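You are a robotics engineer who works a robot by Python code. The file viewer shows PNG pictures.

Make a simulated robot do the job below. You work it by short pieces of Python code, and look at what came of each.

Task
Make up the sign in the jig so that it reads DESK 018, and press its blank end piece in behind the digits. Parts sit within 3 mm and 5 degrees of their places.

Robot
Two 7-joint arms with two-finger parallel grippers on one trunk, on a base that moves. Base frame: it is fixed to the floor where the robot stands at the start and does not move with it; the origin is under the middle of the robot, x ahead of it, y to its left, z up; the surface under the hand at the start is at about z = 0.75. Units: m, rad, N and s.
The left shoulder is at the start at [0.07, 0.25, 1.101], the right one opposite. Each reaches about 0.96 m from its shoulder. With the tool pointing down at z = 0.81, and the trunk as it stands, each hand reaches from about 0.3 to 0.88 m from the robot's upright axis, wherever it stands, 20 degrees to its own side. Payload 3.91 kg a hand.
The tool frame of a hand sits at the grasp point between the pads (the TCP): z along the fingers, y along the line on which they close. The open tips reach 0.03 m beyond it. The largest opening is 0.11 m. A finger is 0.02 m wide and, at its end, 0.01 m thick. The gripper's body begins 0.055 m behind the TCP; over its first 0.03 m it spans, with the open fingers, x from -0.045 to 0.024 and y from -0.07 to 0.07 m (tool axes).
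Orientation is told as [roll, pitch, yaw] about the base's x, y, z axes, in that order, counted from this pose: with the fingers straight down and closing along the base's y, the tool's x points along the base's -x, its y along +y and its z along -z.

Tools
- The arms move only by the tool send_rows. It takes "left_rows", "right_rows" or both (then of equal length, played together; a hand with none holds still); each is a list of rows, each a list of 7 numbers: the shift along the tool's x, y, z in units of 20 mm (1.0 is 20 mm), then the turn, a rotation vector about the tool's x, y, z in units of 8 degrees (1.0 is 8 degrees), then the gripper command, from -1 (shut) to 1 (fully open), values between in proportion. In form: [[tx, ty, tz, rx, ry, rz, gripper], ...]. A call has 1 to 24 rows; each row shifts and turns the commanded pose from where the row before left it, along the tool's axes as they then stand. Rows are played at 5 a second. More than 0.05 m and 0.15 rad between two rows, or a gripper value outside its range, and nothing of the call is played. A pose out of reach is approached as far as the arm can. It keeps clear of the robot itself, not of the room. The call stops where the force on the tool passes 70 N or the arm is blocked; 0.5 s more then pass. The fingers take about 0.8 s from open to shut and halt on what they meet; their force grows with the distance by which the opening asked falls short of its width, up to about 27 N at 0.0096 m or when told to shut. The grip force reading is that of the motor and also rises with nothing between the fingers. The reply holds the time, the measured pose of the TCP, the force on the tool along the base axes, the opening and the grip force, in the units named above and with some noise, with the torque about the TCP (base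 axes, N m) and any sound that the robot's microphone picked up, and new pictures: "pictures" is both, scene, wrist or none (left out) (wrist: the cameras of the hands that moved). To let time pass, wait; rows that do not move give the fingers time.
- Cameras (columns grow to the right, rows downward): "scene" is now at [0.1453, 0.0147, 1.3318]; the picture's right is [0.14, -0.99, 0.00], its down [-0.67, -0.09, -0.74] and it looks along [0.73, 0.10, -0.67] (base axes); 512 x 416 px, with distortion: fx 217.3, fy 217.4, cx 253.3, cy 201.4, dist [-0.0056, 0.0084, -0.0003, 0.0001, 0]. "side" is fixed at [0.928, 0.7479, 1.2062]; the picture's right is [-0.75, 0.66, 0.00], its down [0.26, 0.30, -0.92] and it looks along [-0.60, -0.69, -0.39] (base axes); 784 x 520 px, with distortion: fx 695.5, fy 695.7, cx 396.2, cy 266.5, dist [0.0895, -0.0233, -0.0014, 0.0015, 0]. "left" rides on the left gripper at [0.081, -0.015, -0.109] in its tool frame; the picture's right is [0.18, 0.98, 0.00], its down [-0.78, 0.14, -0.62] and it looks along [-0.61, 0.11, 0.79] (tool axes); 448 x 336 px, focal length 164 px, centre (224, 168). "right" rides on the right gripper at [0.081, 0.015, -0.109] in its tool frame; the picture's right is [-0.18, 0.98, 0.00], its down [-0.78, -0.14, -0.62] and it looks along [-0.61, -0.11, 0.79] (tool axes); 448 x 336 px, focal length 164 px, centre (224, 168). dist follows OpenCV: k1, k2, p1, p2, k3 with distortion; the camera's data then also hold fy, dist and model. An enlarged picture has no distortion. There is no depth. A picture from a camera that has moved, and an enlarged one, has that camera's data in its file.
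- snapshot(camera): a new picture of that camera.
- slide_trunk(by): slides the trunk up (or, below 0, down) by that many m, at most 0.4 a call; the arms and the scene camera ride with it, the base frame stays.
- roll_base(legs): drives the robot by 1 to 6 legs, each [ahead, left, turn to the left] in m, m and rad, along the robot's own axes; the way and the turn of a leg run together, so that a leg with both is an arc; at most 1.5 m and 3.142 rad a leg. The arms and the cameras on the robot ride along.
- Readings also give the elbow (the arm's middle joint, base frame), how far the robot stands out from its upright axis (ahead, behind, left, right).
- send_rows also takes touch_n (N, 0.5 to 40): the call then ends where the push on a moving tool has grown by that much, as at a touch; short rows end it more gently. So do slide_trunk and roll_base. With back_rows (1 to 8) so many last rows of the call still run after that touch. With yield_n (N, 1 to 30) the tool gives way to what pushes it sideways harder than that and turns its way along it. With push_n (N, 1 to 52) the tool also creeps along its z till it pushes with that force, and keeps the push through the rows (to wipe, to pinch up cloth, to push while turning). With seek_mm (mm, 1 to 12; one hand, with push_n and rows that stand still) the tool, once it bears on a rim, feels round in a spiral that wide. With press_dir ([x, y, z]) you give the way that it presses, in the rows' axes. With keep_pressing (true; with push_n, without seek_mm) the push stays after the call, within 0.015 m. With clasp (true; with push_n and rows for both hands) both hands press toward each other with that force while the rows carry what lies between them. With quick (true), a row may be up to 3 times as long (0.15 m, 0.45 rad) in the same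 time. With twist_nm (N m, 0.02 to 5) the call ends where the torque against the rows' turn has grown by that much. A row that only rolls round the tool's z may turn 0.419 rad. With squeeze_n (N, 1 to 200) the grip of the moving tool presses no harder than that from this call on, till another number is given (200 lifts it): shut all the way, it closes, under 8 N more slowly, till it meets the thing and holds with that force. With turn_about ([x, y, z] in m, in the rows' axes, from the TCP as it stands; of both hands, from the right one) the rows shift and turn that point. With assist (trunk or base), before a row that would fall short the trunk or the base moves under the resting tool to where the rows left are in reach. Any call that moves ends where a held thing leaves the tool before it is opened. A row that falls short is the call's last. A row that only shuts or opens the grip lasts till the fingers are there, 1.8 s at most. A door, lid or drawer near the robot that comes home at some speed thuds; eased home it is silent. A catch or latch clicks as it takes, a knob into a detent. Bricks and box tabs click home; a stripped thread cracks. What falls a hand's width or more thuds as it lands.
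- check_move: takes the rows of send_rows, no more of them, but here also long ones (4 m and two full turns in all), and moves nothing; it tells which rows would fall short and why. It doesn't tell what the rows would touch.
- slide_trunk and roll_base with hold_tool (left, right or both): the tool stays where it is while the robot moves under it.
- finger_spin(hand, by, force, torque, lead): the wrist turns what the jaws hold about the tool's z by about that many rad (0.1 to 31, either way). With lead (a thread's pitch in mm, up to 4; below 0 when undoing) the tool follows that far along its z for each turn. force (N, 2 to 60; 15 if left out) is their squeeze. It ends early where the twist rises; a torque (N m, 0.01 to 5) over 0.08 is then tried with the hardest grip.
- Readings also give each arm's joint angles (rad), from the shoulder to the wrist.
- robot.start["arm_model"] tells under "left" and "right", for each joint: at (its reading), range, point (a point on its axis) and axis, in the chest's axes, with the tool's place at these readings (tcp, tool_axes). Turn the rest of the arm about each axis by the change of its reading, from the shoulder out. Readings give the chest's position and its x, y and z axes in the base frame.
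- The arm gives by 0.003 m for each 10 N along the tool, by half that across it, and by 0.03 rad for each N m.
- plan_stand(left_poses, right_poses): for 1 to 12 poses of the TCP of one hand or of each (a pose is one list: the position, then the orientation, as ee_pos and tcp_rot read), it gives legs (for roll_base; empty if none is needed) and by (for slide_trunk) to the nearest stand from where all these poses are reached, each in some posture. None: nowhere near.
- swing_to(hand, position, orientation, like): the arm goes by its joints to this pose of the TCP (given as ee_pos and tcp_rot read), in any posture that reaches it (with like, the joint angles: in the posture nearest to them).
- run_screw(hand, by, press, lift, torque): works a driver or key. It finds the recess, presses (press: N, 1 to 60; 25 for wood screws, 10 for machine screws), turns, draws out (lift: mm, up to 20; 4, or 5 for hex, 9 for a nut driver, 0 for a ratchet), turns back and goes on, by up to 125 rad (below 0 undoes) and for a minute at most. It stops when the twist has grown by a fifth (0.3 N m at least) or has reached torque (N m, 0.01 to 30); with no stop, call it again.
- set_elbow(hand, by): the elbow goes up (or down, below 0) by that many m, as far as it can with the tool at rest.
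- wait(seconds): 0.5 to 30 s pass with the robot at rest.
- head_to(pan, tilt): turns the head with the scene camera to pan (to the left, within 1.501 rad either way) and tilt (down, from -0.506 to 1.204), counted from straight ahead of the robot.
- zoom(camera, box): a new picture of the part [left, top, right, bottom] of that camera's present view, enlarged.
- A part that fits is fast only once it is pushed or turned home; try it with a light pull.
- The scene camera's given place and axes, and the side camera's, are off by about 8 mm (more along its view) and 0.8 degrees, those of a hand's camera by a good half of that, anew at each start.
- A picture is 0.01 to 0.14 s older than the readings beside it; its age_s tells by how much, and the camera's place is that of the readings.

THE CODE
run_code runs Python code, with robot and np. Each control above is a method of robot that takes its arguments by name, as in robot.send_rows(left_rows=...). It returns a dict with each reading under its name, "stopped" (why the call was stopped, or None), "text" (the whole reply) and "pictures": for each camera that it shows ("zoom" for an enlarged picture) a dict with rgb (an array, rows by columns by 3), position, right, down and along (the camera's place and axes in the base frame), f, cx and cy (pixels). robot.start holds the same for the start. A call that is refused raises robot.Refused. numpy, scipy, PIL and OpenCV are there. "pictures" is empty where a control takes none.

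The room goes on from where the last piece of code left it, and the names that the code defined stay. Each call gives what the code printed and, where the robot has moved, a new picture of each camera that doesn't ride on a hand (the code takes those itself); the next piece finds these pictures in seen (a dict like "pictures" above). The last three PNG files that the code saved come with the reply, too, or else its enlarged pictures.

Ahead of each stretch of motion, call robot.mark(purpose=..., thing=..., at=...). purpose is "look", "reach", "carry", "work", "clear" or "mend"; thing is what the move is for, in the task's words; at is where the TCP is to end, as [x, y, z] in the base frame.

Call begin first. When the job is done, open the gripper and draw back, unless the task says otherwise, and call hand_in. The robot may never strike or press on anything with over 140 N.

Request:
begin()

```text
The code runs in /workdir/runs/start0.
time_s: 0.0
left_ee_pos: [0.4358, 0.4566, 1.0075]
left_tcp_rot: [-0.001, 0.001, 0.0]
left_force: [0.5, -0.2, 0.6]
left_torque: [-0.02, 0.01, -0.02]
left_grip_width: 0.1102
left_grasp_force: 0.0
left_joint angles: [0.754, 1.342, -0.358, 2.073, 1.618, -2.007, 0.637]
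left_elbow: [0.1528, 0.6391, 1.0443]
right_ee_pos: [0.5777, -0.0182, 1.048]
right_tcp_rot: [-0.001, 0.002, 0.0]
right_force: [-0.3, 0.9, -0.2]
right_torque: [0.02, 0.0, 0.04]
right_grip_width: 0.1102
right_grasp_force: 0.0
right_joint angles: [1.571, 0.29, -1.206, 1.58, -1.569, 1.934, -1.852]
right_elbow: [0.4562, -0.3467, 1.1073]
trunk travel left (down, up): [-0.536, 0.404]
robot x, y, heading: [0.0022, -0.0013, 0.001]
stands out: [0.626, 0.29, 0.72, 0.422]
chest position: [0.0038, 0.0018, 1.1012]
chest axes: [[1.0, 0.0, -0.0035], [0.0, 1.0, -0.0016], [0.0035, 0.0016, 1.0]]
head pan, tilt: [0.138, 0.733]
at 0 s; pictures: scene, side
```

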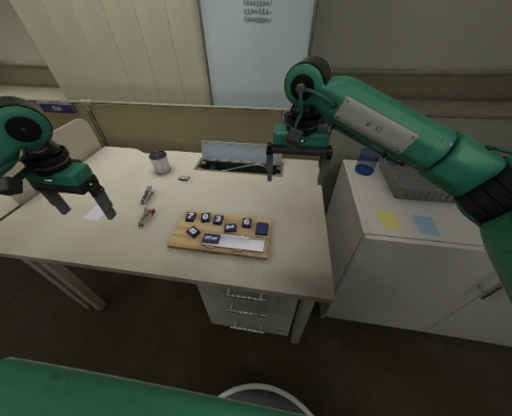

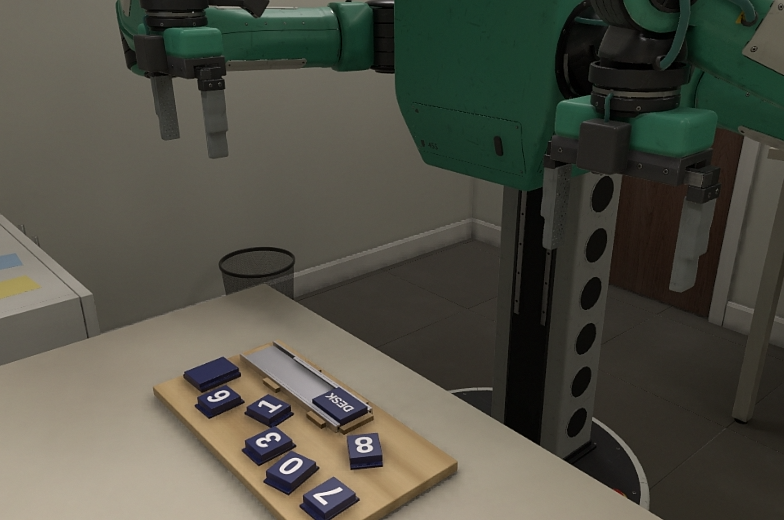

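```python
from PIL import Image
import cv2
print(robot.start.keys())
def sv(p,name,scale=1):
    im=Image.fromarray(p['rgb'])
    if scale!=1: im=im.resize((int(im.width*scale),int(im.height*scale)),Image.LANCZOS)
    im.save(name)
def info(p): return {k:v for k,v in p.items() if k!='rgb'}
z1=robot.zoom(camera='scene',box=[160,190,280,280]); p=z1['pictures']['zoom']; print(p['rgb'].shape, info(p)); sv(p,'a.png')
z2=robot.zoom(camera='side',box=[140,320,470,520]); p=z2['pictures']['zoom']; print(p['rgb'].shape, info(p)); sv(p,'b.png')
z3=robot.zoom(camera='side',box=[230,330,390,450]); p=z3['pictures']['zoom']; print(p['rgb'].shape, info(p)); sv(p,'c.png')
print(z3['text'])
```

```text
dict_keys(['stopped', 'text', 'time_s', 'left_ee_pos', 'left_tcp_rot', 'left_force', 'left_torque', 'left_grip_width', 'left_grasp_force', 'left_joint angles', 'left_elbow', 'right_ee_pos', 'right_tcp_rot', 'right_force', 'right_torque', 'right_grip_width', 'right_grasp_force', 'right_joint angles', 'right_elbow', 'trunk travel left (down, up)', 'robot x, y, heading', 'stands out', 'chest position', 'chest axes', 'head pan, tilt', 'pictures', 'arm_model'])
(416, 512, 3) {'position': array([0.1453, 0.0147, 1.3318]), 'right': array([ 0.1375, -0.9905,  0.0011]), 'down': array([-0.6653, -0.0931, -0.7407]), 'along': array([ 0.7338,  0.1011, -0.6718]), 'f': 925.7, 'cx': 398.0, 'cy': 64.6, 'age_s': 0.017}
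(521, 784, 3) {'position': array([0.928 , 0.7479, 1.2062]), 'right': array([-0.7542,  0.6567,  0.    ]), 'down': array([ 0.257 ,  0.2951, -0.9203]), 'along': array([-0.6043, -0.694 , -0.3913]), 'f': 1666.0, 'cx': 607.3, 'cy': -103.7, 'age_s': 0.118}
(521, 784, 3) {'position': array([0.928 , 0.7479, 1.2062]), 'right': array([-0.7542,  0.6567,  0.    ]), 'down': array([ 0.257 ,  0.2951, -0.9203]), 'along': array([-0.6043, -0.694 , -0.3913]), 'f': 3035.0, 'cx': 766.3, 'cy': -275.9, 'age_s': 0.118}
4.36 times; it has an f, cx and cy of its own
at 0 s; pictures: a.png, b.png, c.png
```

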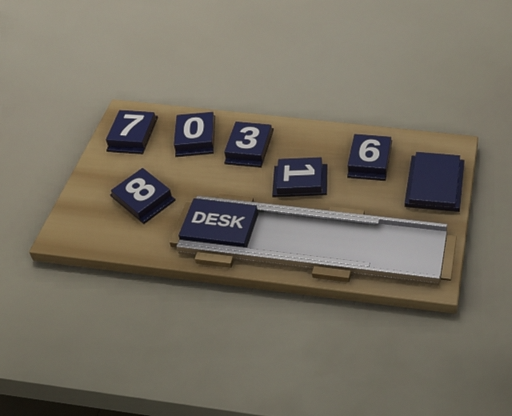

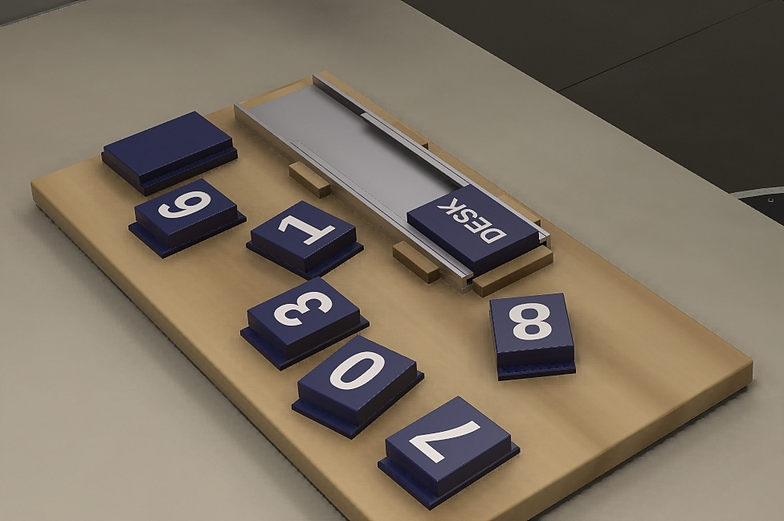

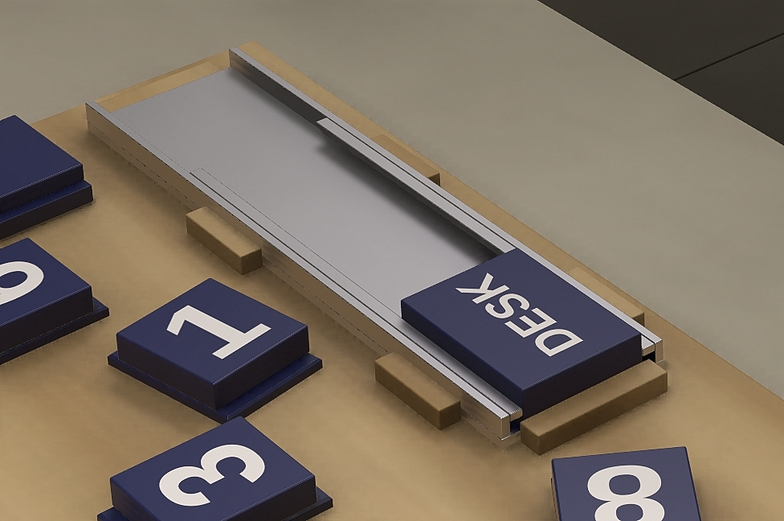

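```python
def zoom(cam,box,name=None,scale=1):
    p=robot.zoom(camera=cam,box=box)['pictures']['zoom']
    if name: sv(p,name,scale)
    return p
za=zoom('scene',[195,215,280,275],'a.png',2);print(info(za))
zb=zoom('side',[170,335,300,430],'b.png',1.5);print(info(zb))
zc=zoom('side',[290,380,420,475],'c.png',1.5);print(info(zc))
print(info(robot.start['pictures']['scene']))
```

```text
{'position': array([0.1453, 0.0147, 1.3318]), 'right': array([ 0.1375, -0.9905,  0.0011]), 'down': array([-0.6653, -0.0931, -0.7407]), 'along': array([ 0.7338,  0.1011, -0.6718]), 'f': 1307.3, 'cx': 351.0, 'cy': -54.6, 'age_s': 0.017}
{'position': array([0.928 , 0.7479, 1.2062]), 'right': array([-0.7542,  0.6567,  0.    ]), 'down': array([ 0.257 ,  0.2951, -0.9203]), 'along': array([-0.6043, -0.694 , -0.3913]), 'f': 3824.4, 'cx': 1271.9, 'cy': -374.1, 'age_s': 0.118}
{'position': array([0.928 , 0.7479, 1.2062]), 'right': array([-0.7542,  0.6567,  0.    ]), 'down': array([ 0.257 ,  0.2951, -0.9203]), 'along': array([-0.6043, -0.694 , -0.3913]), 'f': 3854.1, 'cx': 619.6, 'cy': -626.9, 'age_s': 0.118}
{'position': array([0.1453, 0.0147, 1.3318]), 'right': array([ 0.1375, -0.9905,  0.0011]), 'down': array([-0.6653, -0.0931, -0.7407]), 'along': array([ 0.7338,  0.1011, -0.6718]), 'f': 217.3, 'cx': 253.3, 'cy': 201.4, 'fy': 217.4, 'dist': array([-0.0056,  0.0084, -0.0003,  0.0001,  0.    ]), 'model': 'radial', 'age_s': 0.017}
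at 0 s; pictures: a.png, b.png, c.png
```

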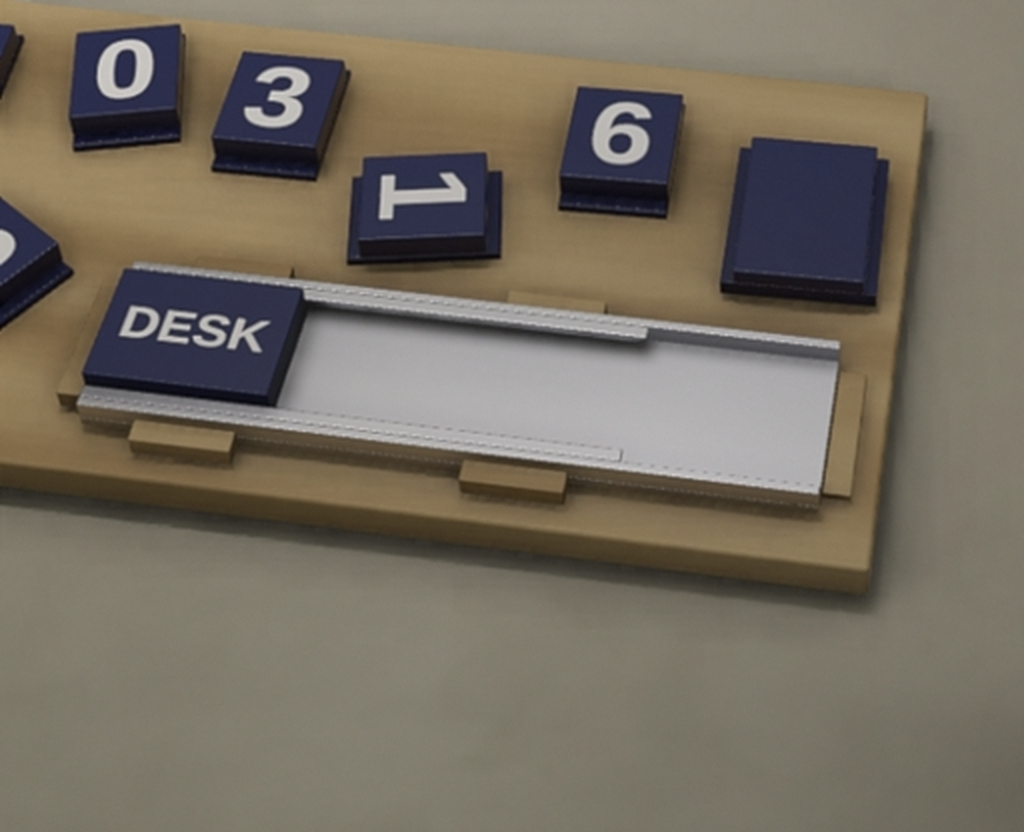

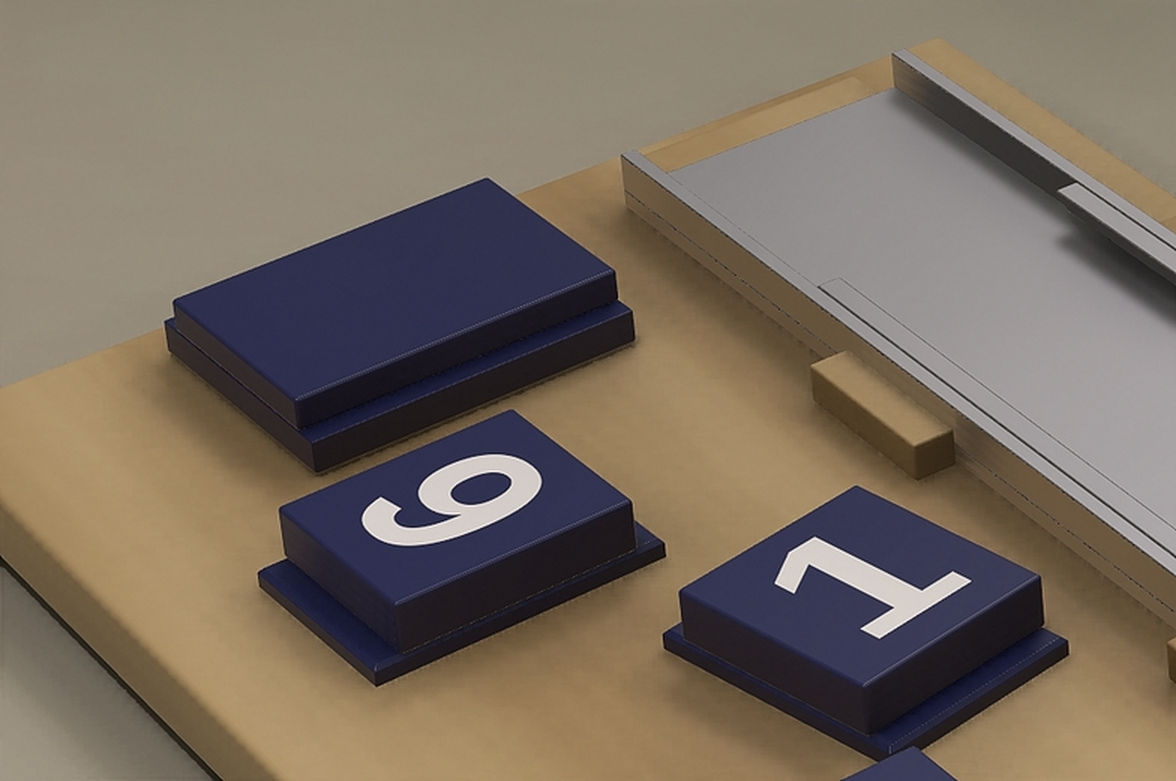

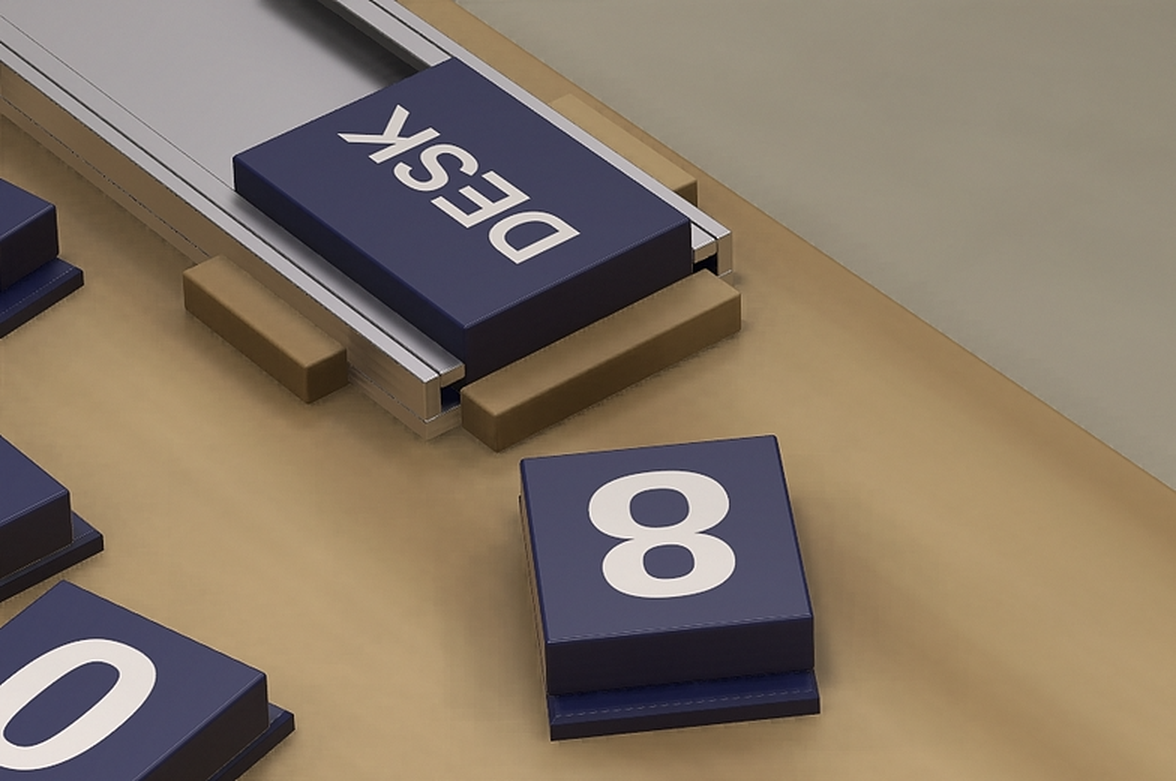

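```python
def snap(cam,name=None,scale=1):
    r=robot.snapshot(camera=cam); p=r['pictures'][cam]
    if name: sv(p,name,scale)
    return p
R0=snap('right','a.png',2);print(info(R0))
L0=snap('left','b.png',2);print(info(L0))
print(robot.start['arm_model'])
```

```text
{'position': array([ 0.4964, -0.0031,  1.157 ]), 'right': array([ 0.1771,  0.9842, -0.0012]), 'down': array([ 0.7775, -0.1392,  0.6133]), 'along': array([ 0.6033, -0.1095, -0.7899]), 'f': 164.5, 'cx': 224.0, 'cy': 168.0, 'age_s': 0.039}
{'position': array([0.355 , 0.4422, 1.1176]), 'right': array([-1.784e-01,  9.840e-01, -5.000e-04]), 'down': array([0.7764, 0.1411, 0.6142]), 'along': array([ 0.6043,  0.1092, -0.7892]), 'f': 164.5, 'cx': 224.0, 'cy': 168.0, 'age_s': 0.041}
{'left': {'at': [0.75433, 1.34181, -0.35849, 2.07345, 1.6174, -2.00643, 0.63652], 'range': [[-1.15192, 2.96706], [-0.40143, 2.56563], [-2.56563, 2.56563], [0.03491, 2.51327], [-2.86234, 2.86234], [-2.00713, 2.00713], [-3.00197, 3.00197]], 'point': [[0.0661, 0.1727, 0.0008], [0.0661, 0.2483, 0.001], [0.0848, 0.3652, -0.0186], [0.1468, 0.6363, -0.0564], [0.2444, 0.5887, -0.0052], [0.4272, 0.453, 0.1018], [0.4275, 0.4531, 0.0468]], 'axis': [[0.0, -1.0, -0.0016], [0.7263, -0.0011, 0.6874], [-0.156, -0.9742, 0.1633], [0.372, -0.2111, -0.9039], [-0.7267, 0.5397, -0.4251], [-0.5942, -0.8043, -0.0052], [-0.0058, -0.0022, 1.0]], 'slides': [False, False, False, False, False, False, False], 'tcp': [0.4283, 0.4534, -0.0882], 'tool_axes': [[-1.0, -0.0002, -0.0058], [-0.0002, 1.0, 0.0022], [0.0058, 0.0022, -1.0]]}, 'right': {'at': [1.57097, 0.28972, -1.20637, 1.58022, -1.5694, 1.93417, -1.8511], 'range': [[-1.15192, 2.96706], [-0.40143, 2.56563], [-2.56563, 2.56563], [0.03491, 2.51327], [-2.86234, 2.86234], [-2.00713, 2.00713], [-3.00197, 3.00197]], 'point':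 [[0.0661, -0.1761, 0.0003], [0.0661, -0.2517, 0.0002], [0.1811, -0.286, 0.0006], [0.4547, -0.3481, 0.0086], [0.5043, -0.2474, 0.0512], [0.5688, -0.0216, 0.1415], [0.5692, -0.0215, 0.0865]], 'axis': [[0.0, -1.0, -0.0016], [0.0037, 0.0016, -1.0], [0.9583, -0.2857, 0.0031], [-0.1053, -0.3431, 0.9334], [0.2565, 0.8975, 0.3588], [-0.9609, 0.2767, -0.0053], [0.0061, 0.0021, -1.0]], 'slides': [False, False, False, False, False, False, False], 'tcp': [0.57, -0.0212, -0.0485], 'tool_axes': [[-1.0, 0.0002, -0.0061], [0.0002, 1.0, 0.0021], [0.0061, 0.0021, -1.0]]}}
at 0 s; pictures: a.png, b.png
```

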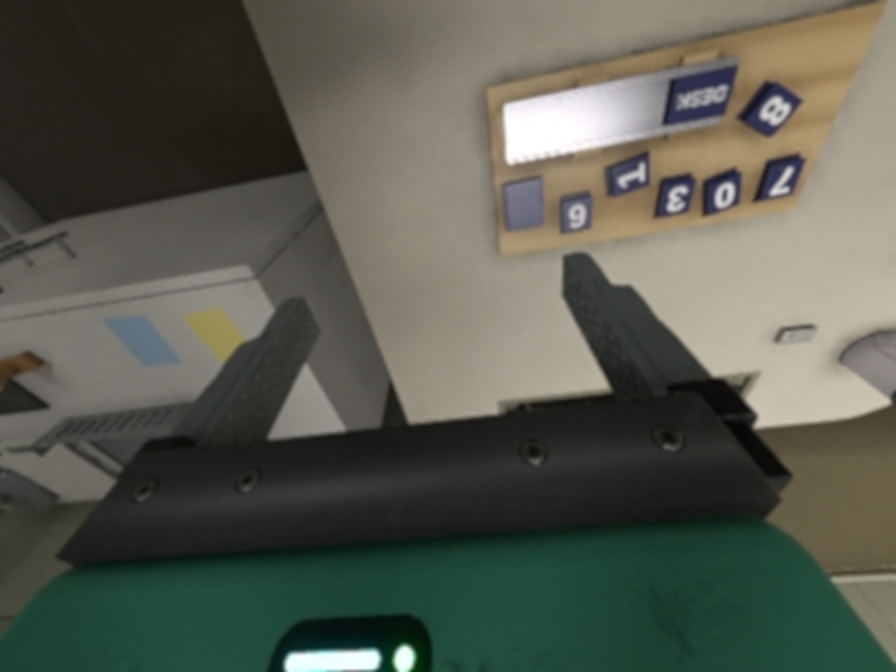

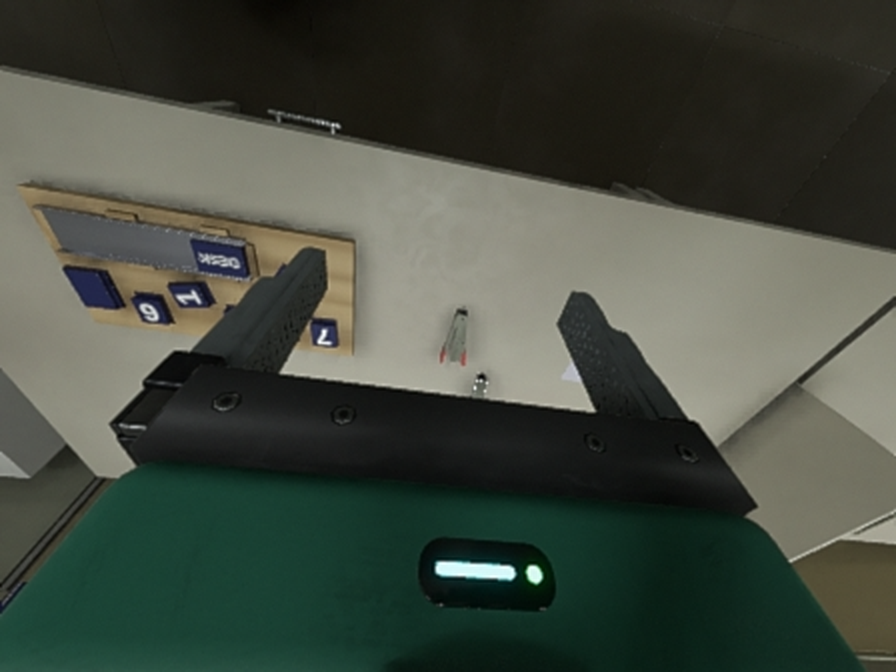

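```python
SZ={'scene':(512,416),'side':(784,520),'left':(448,336),'right':(448,336)}
def hires(cam,box,zf=6.0):
    W,H=SZ[cam]; w,h=W/zf,H/zf
    nx=max(1,int(np.ceil((box[2]-box[0]-w)/(w*0.9)))+1); ny=max(1,int(np.ceil((box[3]-box[1]-h)/(h*0.9)))+1)
    xs=np.linspace(box[0],max(box[0],box[2]-w),nx); ys=np.linspace(box[1],max(box[1],box[3]-h),ny)
    ps=[robot.zoom(camera=cam,box=[float(x),float(y),float(x+w),float(y+h)])['pictures']['zoom'] for y in ys for x in xs]
    f=float(np.median([p['f'] for p in ps]))
    u0=min((0-p['cx'])/p['f'] for p in ps); u1=max((p['rgb'].shape[1]-p['cx'])/p['f'] for p in ps)
    v0=min((0-p['cy'])/p['f'] for p in ps); v1=max((p['rgb'].shape[0]-p['cy'])/p['f'] for p in ps)
    cx,cy=-u0*f,-v0*f; OW,OH=int((u1-u0)*f),int((v1-v0)*f)
    acc=np.zeros((OH,OW,3),np.float32); wt=np.zeros((OH,OW),np.float32)
    for p in ps:
        s=f/p['f']; M=np.array([[s,0,cx-s*p['cx']],[0,s,cy-s*p['cy']]])
        hh,ww=p['rgb'].shape[:2]
        m=np.minimum.outer(np.minimum(np.arange(hh),np.arange(hh)[::-1]),np.minimum(np.arange(ww),np.arange(ww)[::-1])).astype(np.float32).clip(0,20)
        mm=cv2.warpAffine(m,M,(OW,OH)); acc+=cv2.warpAffine(p['rgb'].astype(np.float32),M,(OW,OH),flags=cv2.INTER_CUBIC)*mm[...,None]; wt+=mm
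    o={k:np.array(ps[0][k]) for k in('position','right','down','along')}
    o.update(rgb=(acc/np.maximum(wt,1e-6)[...,None]).clip(0,255).astype(np.uint8),f=f,cx=cx,cy=cy,cam=cam)
    return o
Hs=hires('scene',[160,200,280,268]);Hd=hires('side',[145,335,465,520]);Hr=hires('right',[235,0,448,135]);Hl=hires('left',[0,85,190,185])
for h in(Hs,Hd,Hr,Hl): print(h['rgb'].shape,info(h))
sv(Hs,'a.png',2);sv(Hd,'b.png');sv(Hr,'c.png')
```

```text
(416, 720, 3) {'position': array([0.1453, 0.0147, 1.3318]), 'right': array([ 0.1375, -0.9905,  0.0011]), 'down': array([-0.6653, -0.0931, -0.7407]), 'along': array([ 0.7338,  0.1011, -0.6718]), 'f': 1302.8000000000002, 'cx': 559.6422587079945, 'cy': 8.503916449086162, 'cam': 'scene'}
(1108, 1917, 3) {'position': array([0.928 , 0.7479, 1.2062]), 'right': array([-0.7542,  0.6567,  0.    ]), 'down': array([ 0.257 ,  0.2951, -0.9203]), 'along': array([-0.6043, -0.694 , -0.3913]), 'f': 4194.2, 'cx': 1503.5395939207406, 'cy': -409.683267721232, 'cam': 'side'}
(809, 1277, 3) {'position': array([ 0.4964, -0.0031,  1.157 ]), 'right': array([ 0.1771,  0.9842, -0.0012]), 'down': array([ 0.7775, -0.1392,  0.6133]), 'along': array([ 0.6033, -0.1095, -0.7899]), 'f': 986.8, 'cx': -66.0, 'cy': 1007.5999999999999, 'cam': 'right'}
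(599, 1139, 3) {'position': array([0.355 , 0.4422, 1.1176]), 'right': array([-1.784e-01,  9.840e-01, -5.000e-04]), 'down': array([0.7764, 0.1411, 0.6142]), 'along': array([ 0.6043,  0.1092, -0.7892]), 'f': 986.8, 'cx': 1343.4, 'cy': 497.9, 'cam': 'left'}
at 0 s; pictures: a.png, b.png, c.png
```

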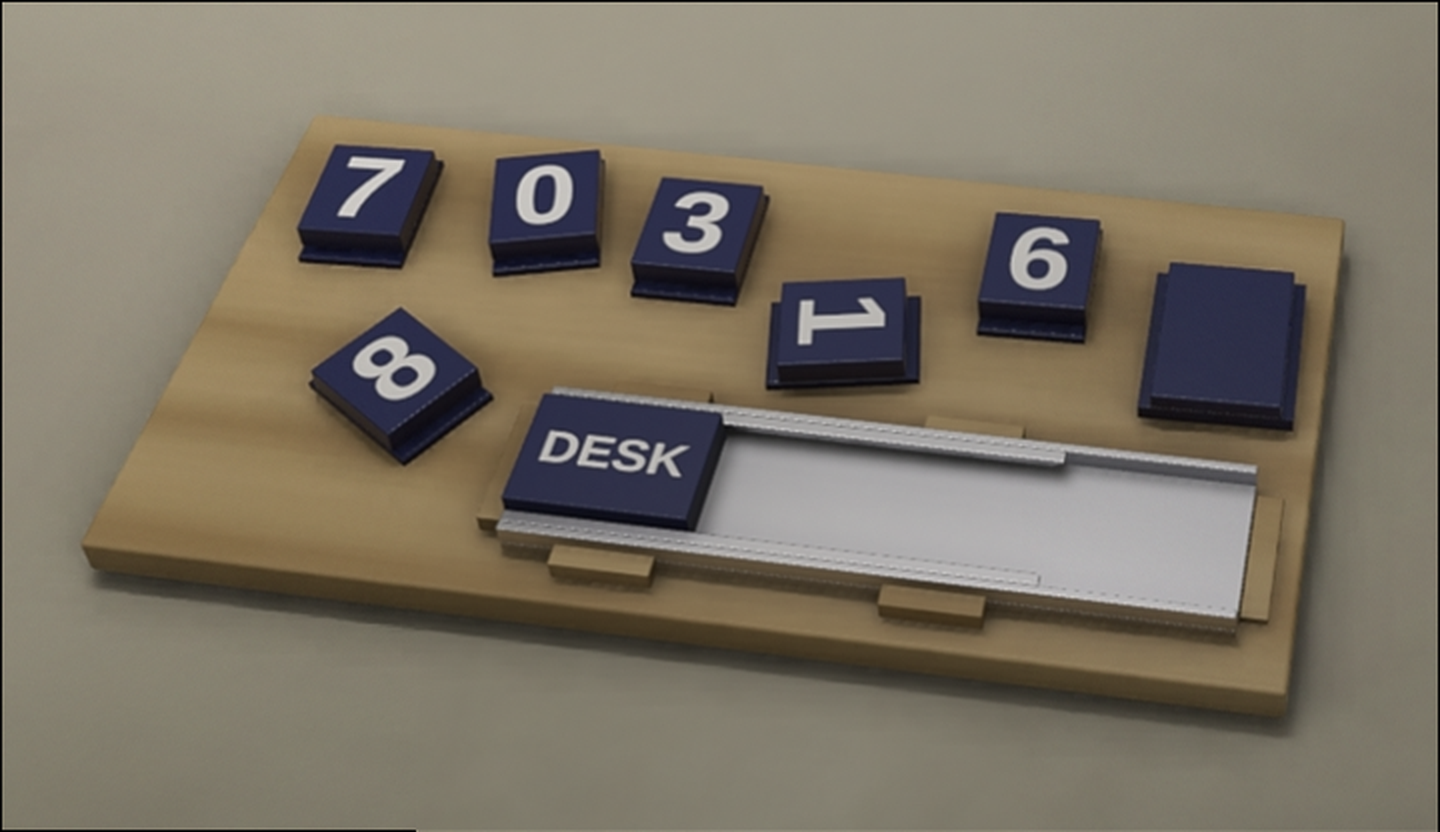

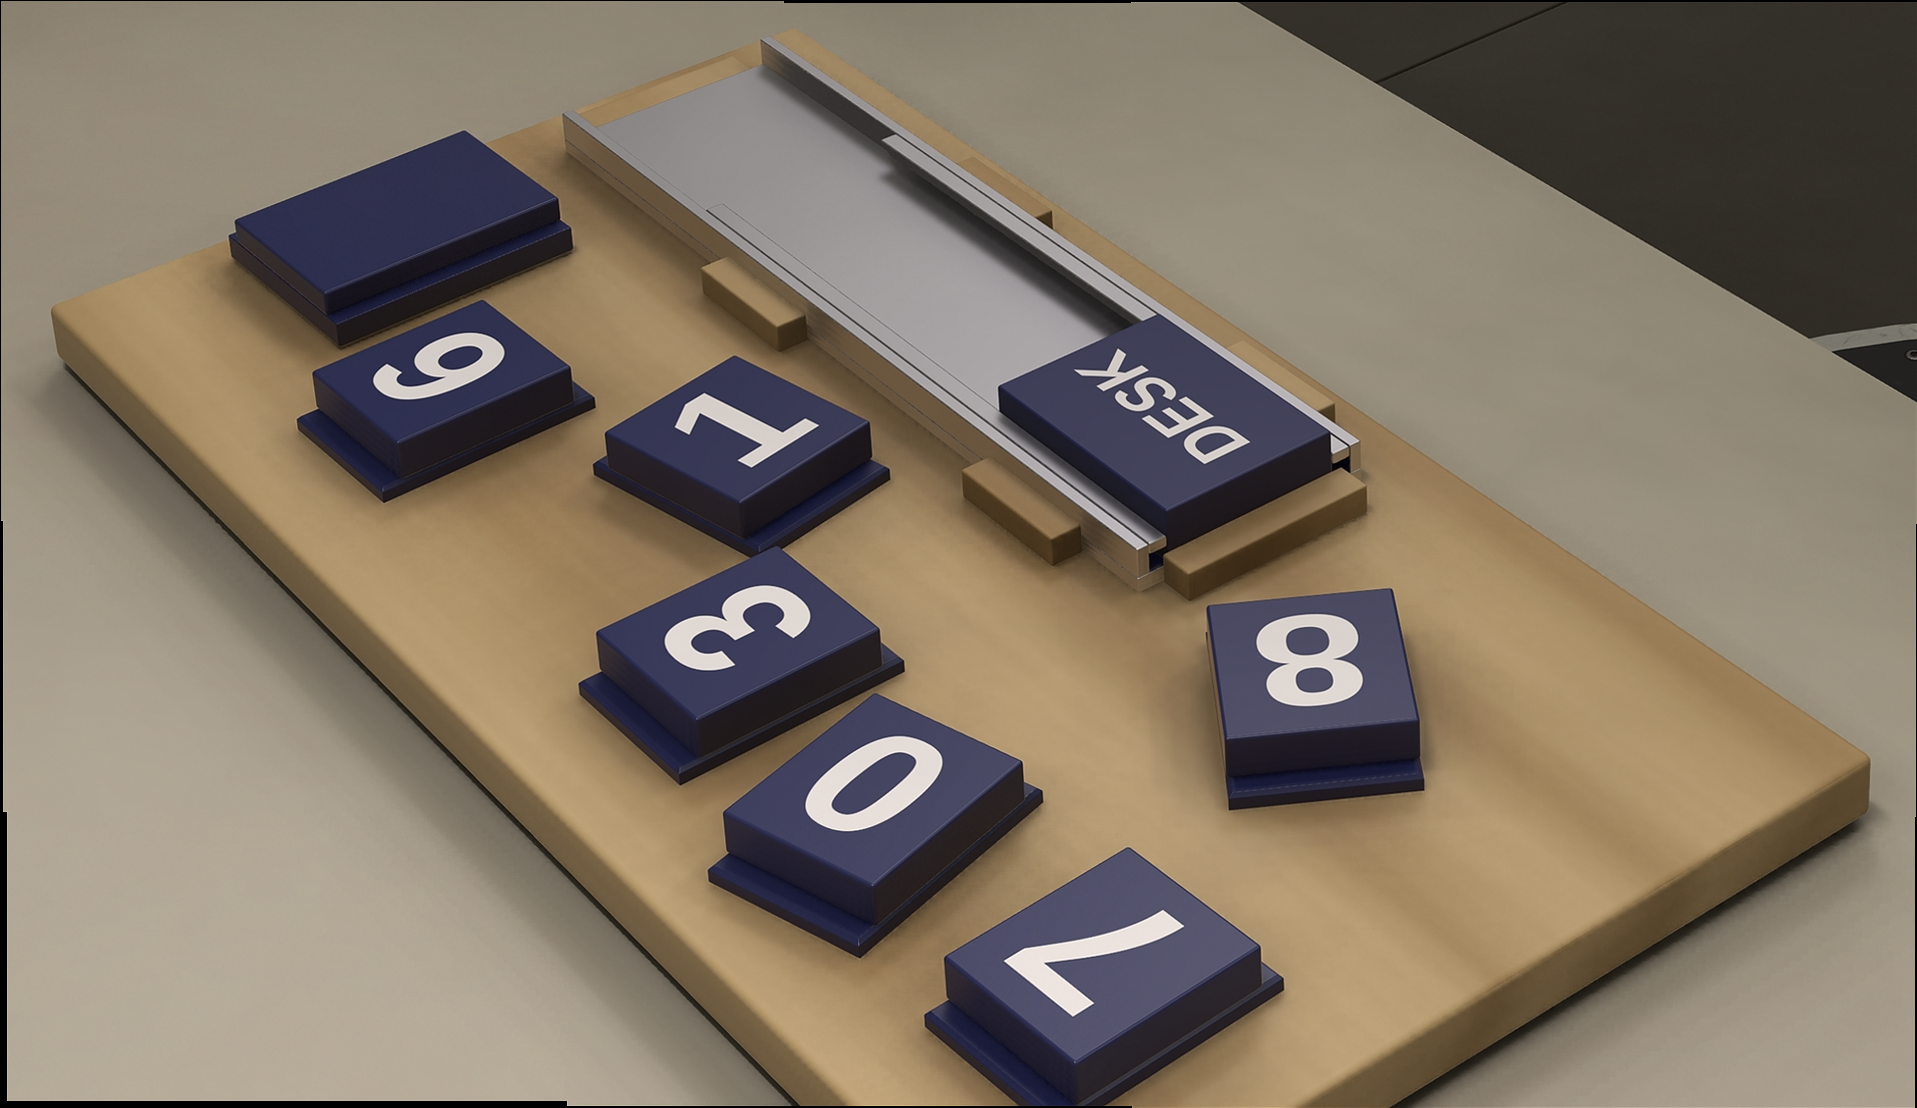

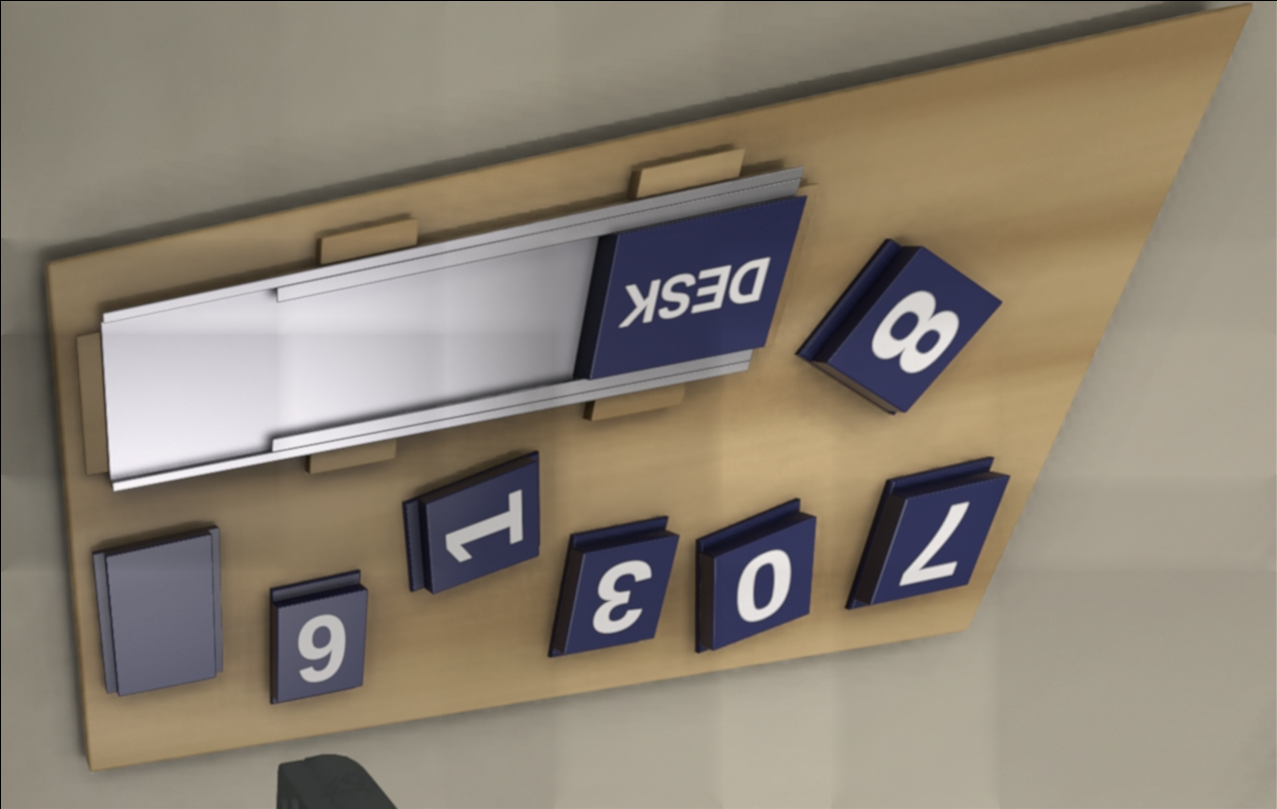

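```python
sv(Hl,'a.png',1.5)
Hrf=hires('right',[80,110,380,235]); sv(Hrf,'b.png'); print(info(Hrf))
Hdf=hires('side',[120,60,250,170]); sv(Hdf,'c.png',1.5); print(info(Hdf))
```

```text
{'position': array([ 0.4964, -0.0031,  1.157 ]), 'right': array([ 0.1771,  0.9842, -0.0012]), 'down': array([ 0.7775, -0.1392,  0.6133]), 'along': array([ 0.6033, -0.1095, -0.7899]), 'f': 986.8, 'cx': 863.6, 'cy': 347.9, 'cam': 'right'}
{'position': array([0.928 , 0.7479, 1.2062]), 'right': array([-0.7542,  0.6567,  0.    ]), 'down': array([ 0.257 ,  0.2951, -0.9203]), 'along': array([-0.6043, -0.694 , -0.3913]), 'f': 4199.25, 'cx': 1650.4524884990346, 'cy': 1231.3417455748004, 'cam': 'side'}
at 0 s; pictures: a.png, b.png, c.png
```

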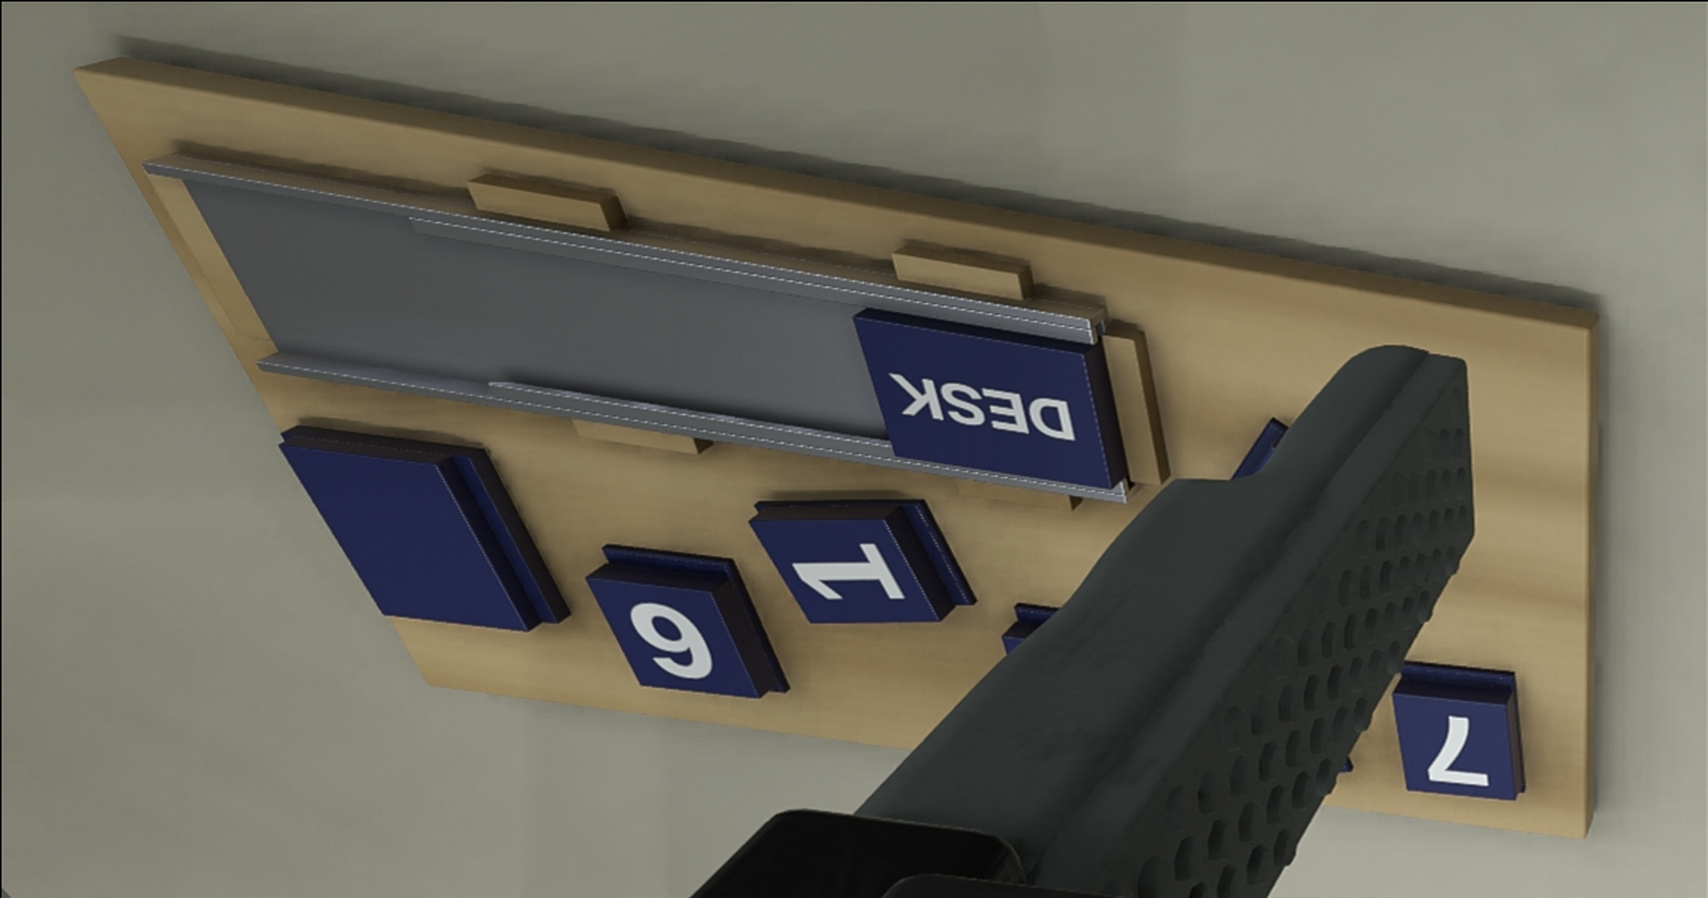

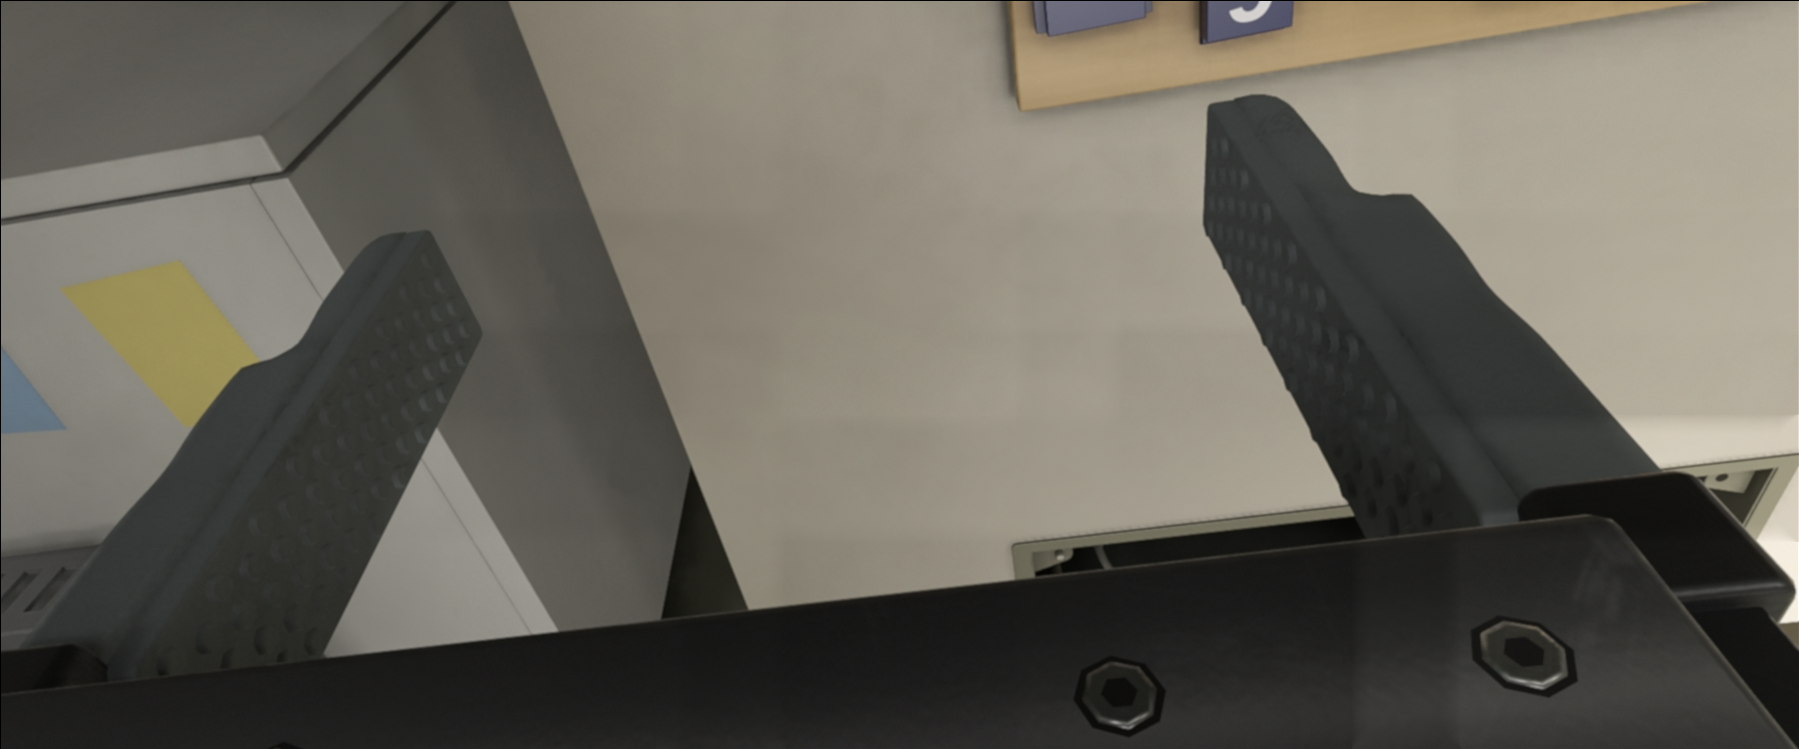

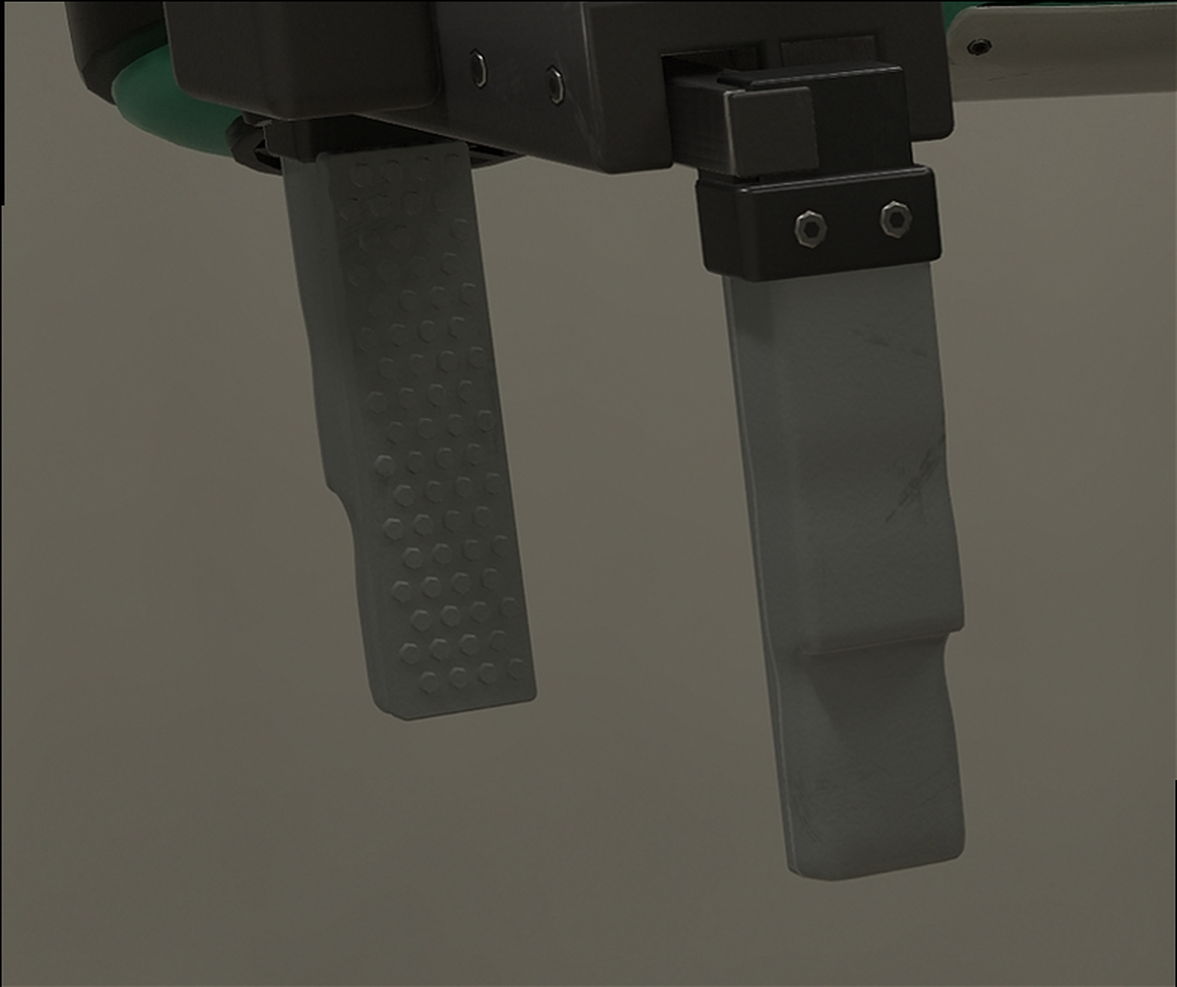

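```python
Hlf=hires('left',[80,110,380,235]); sv(Hlf,'a.png')
Hdl=hires('side',[530,200,710,300]); sv(Hdl,'b.png',1.5)
Hsf=hires('scene',[255,130,340,195]); Hsl=hires('scene',[40,165,125,230])
im=Image.fromarray(np.hstack([Hsl['rgb'][:400,:500],Hsf['rgb'][:400,:500]])); im.resize((2000,800),Image.LANCZOS).save('c.png')
```

```text
at 0 s; pictures: a.png, b.png, c.png
```

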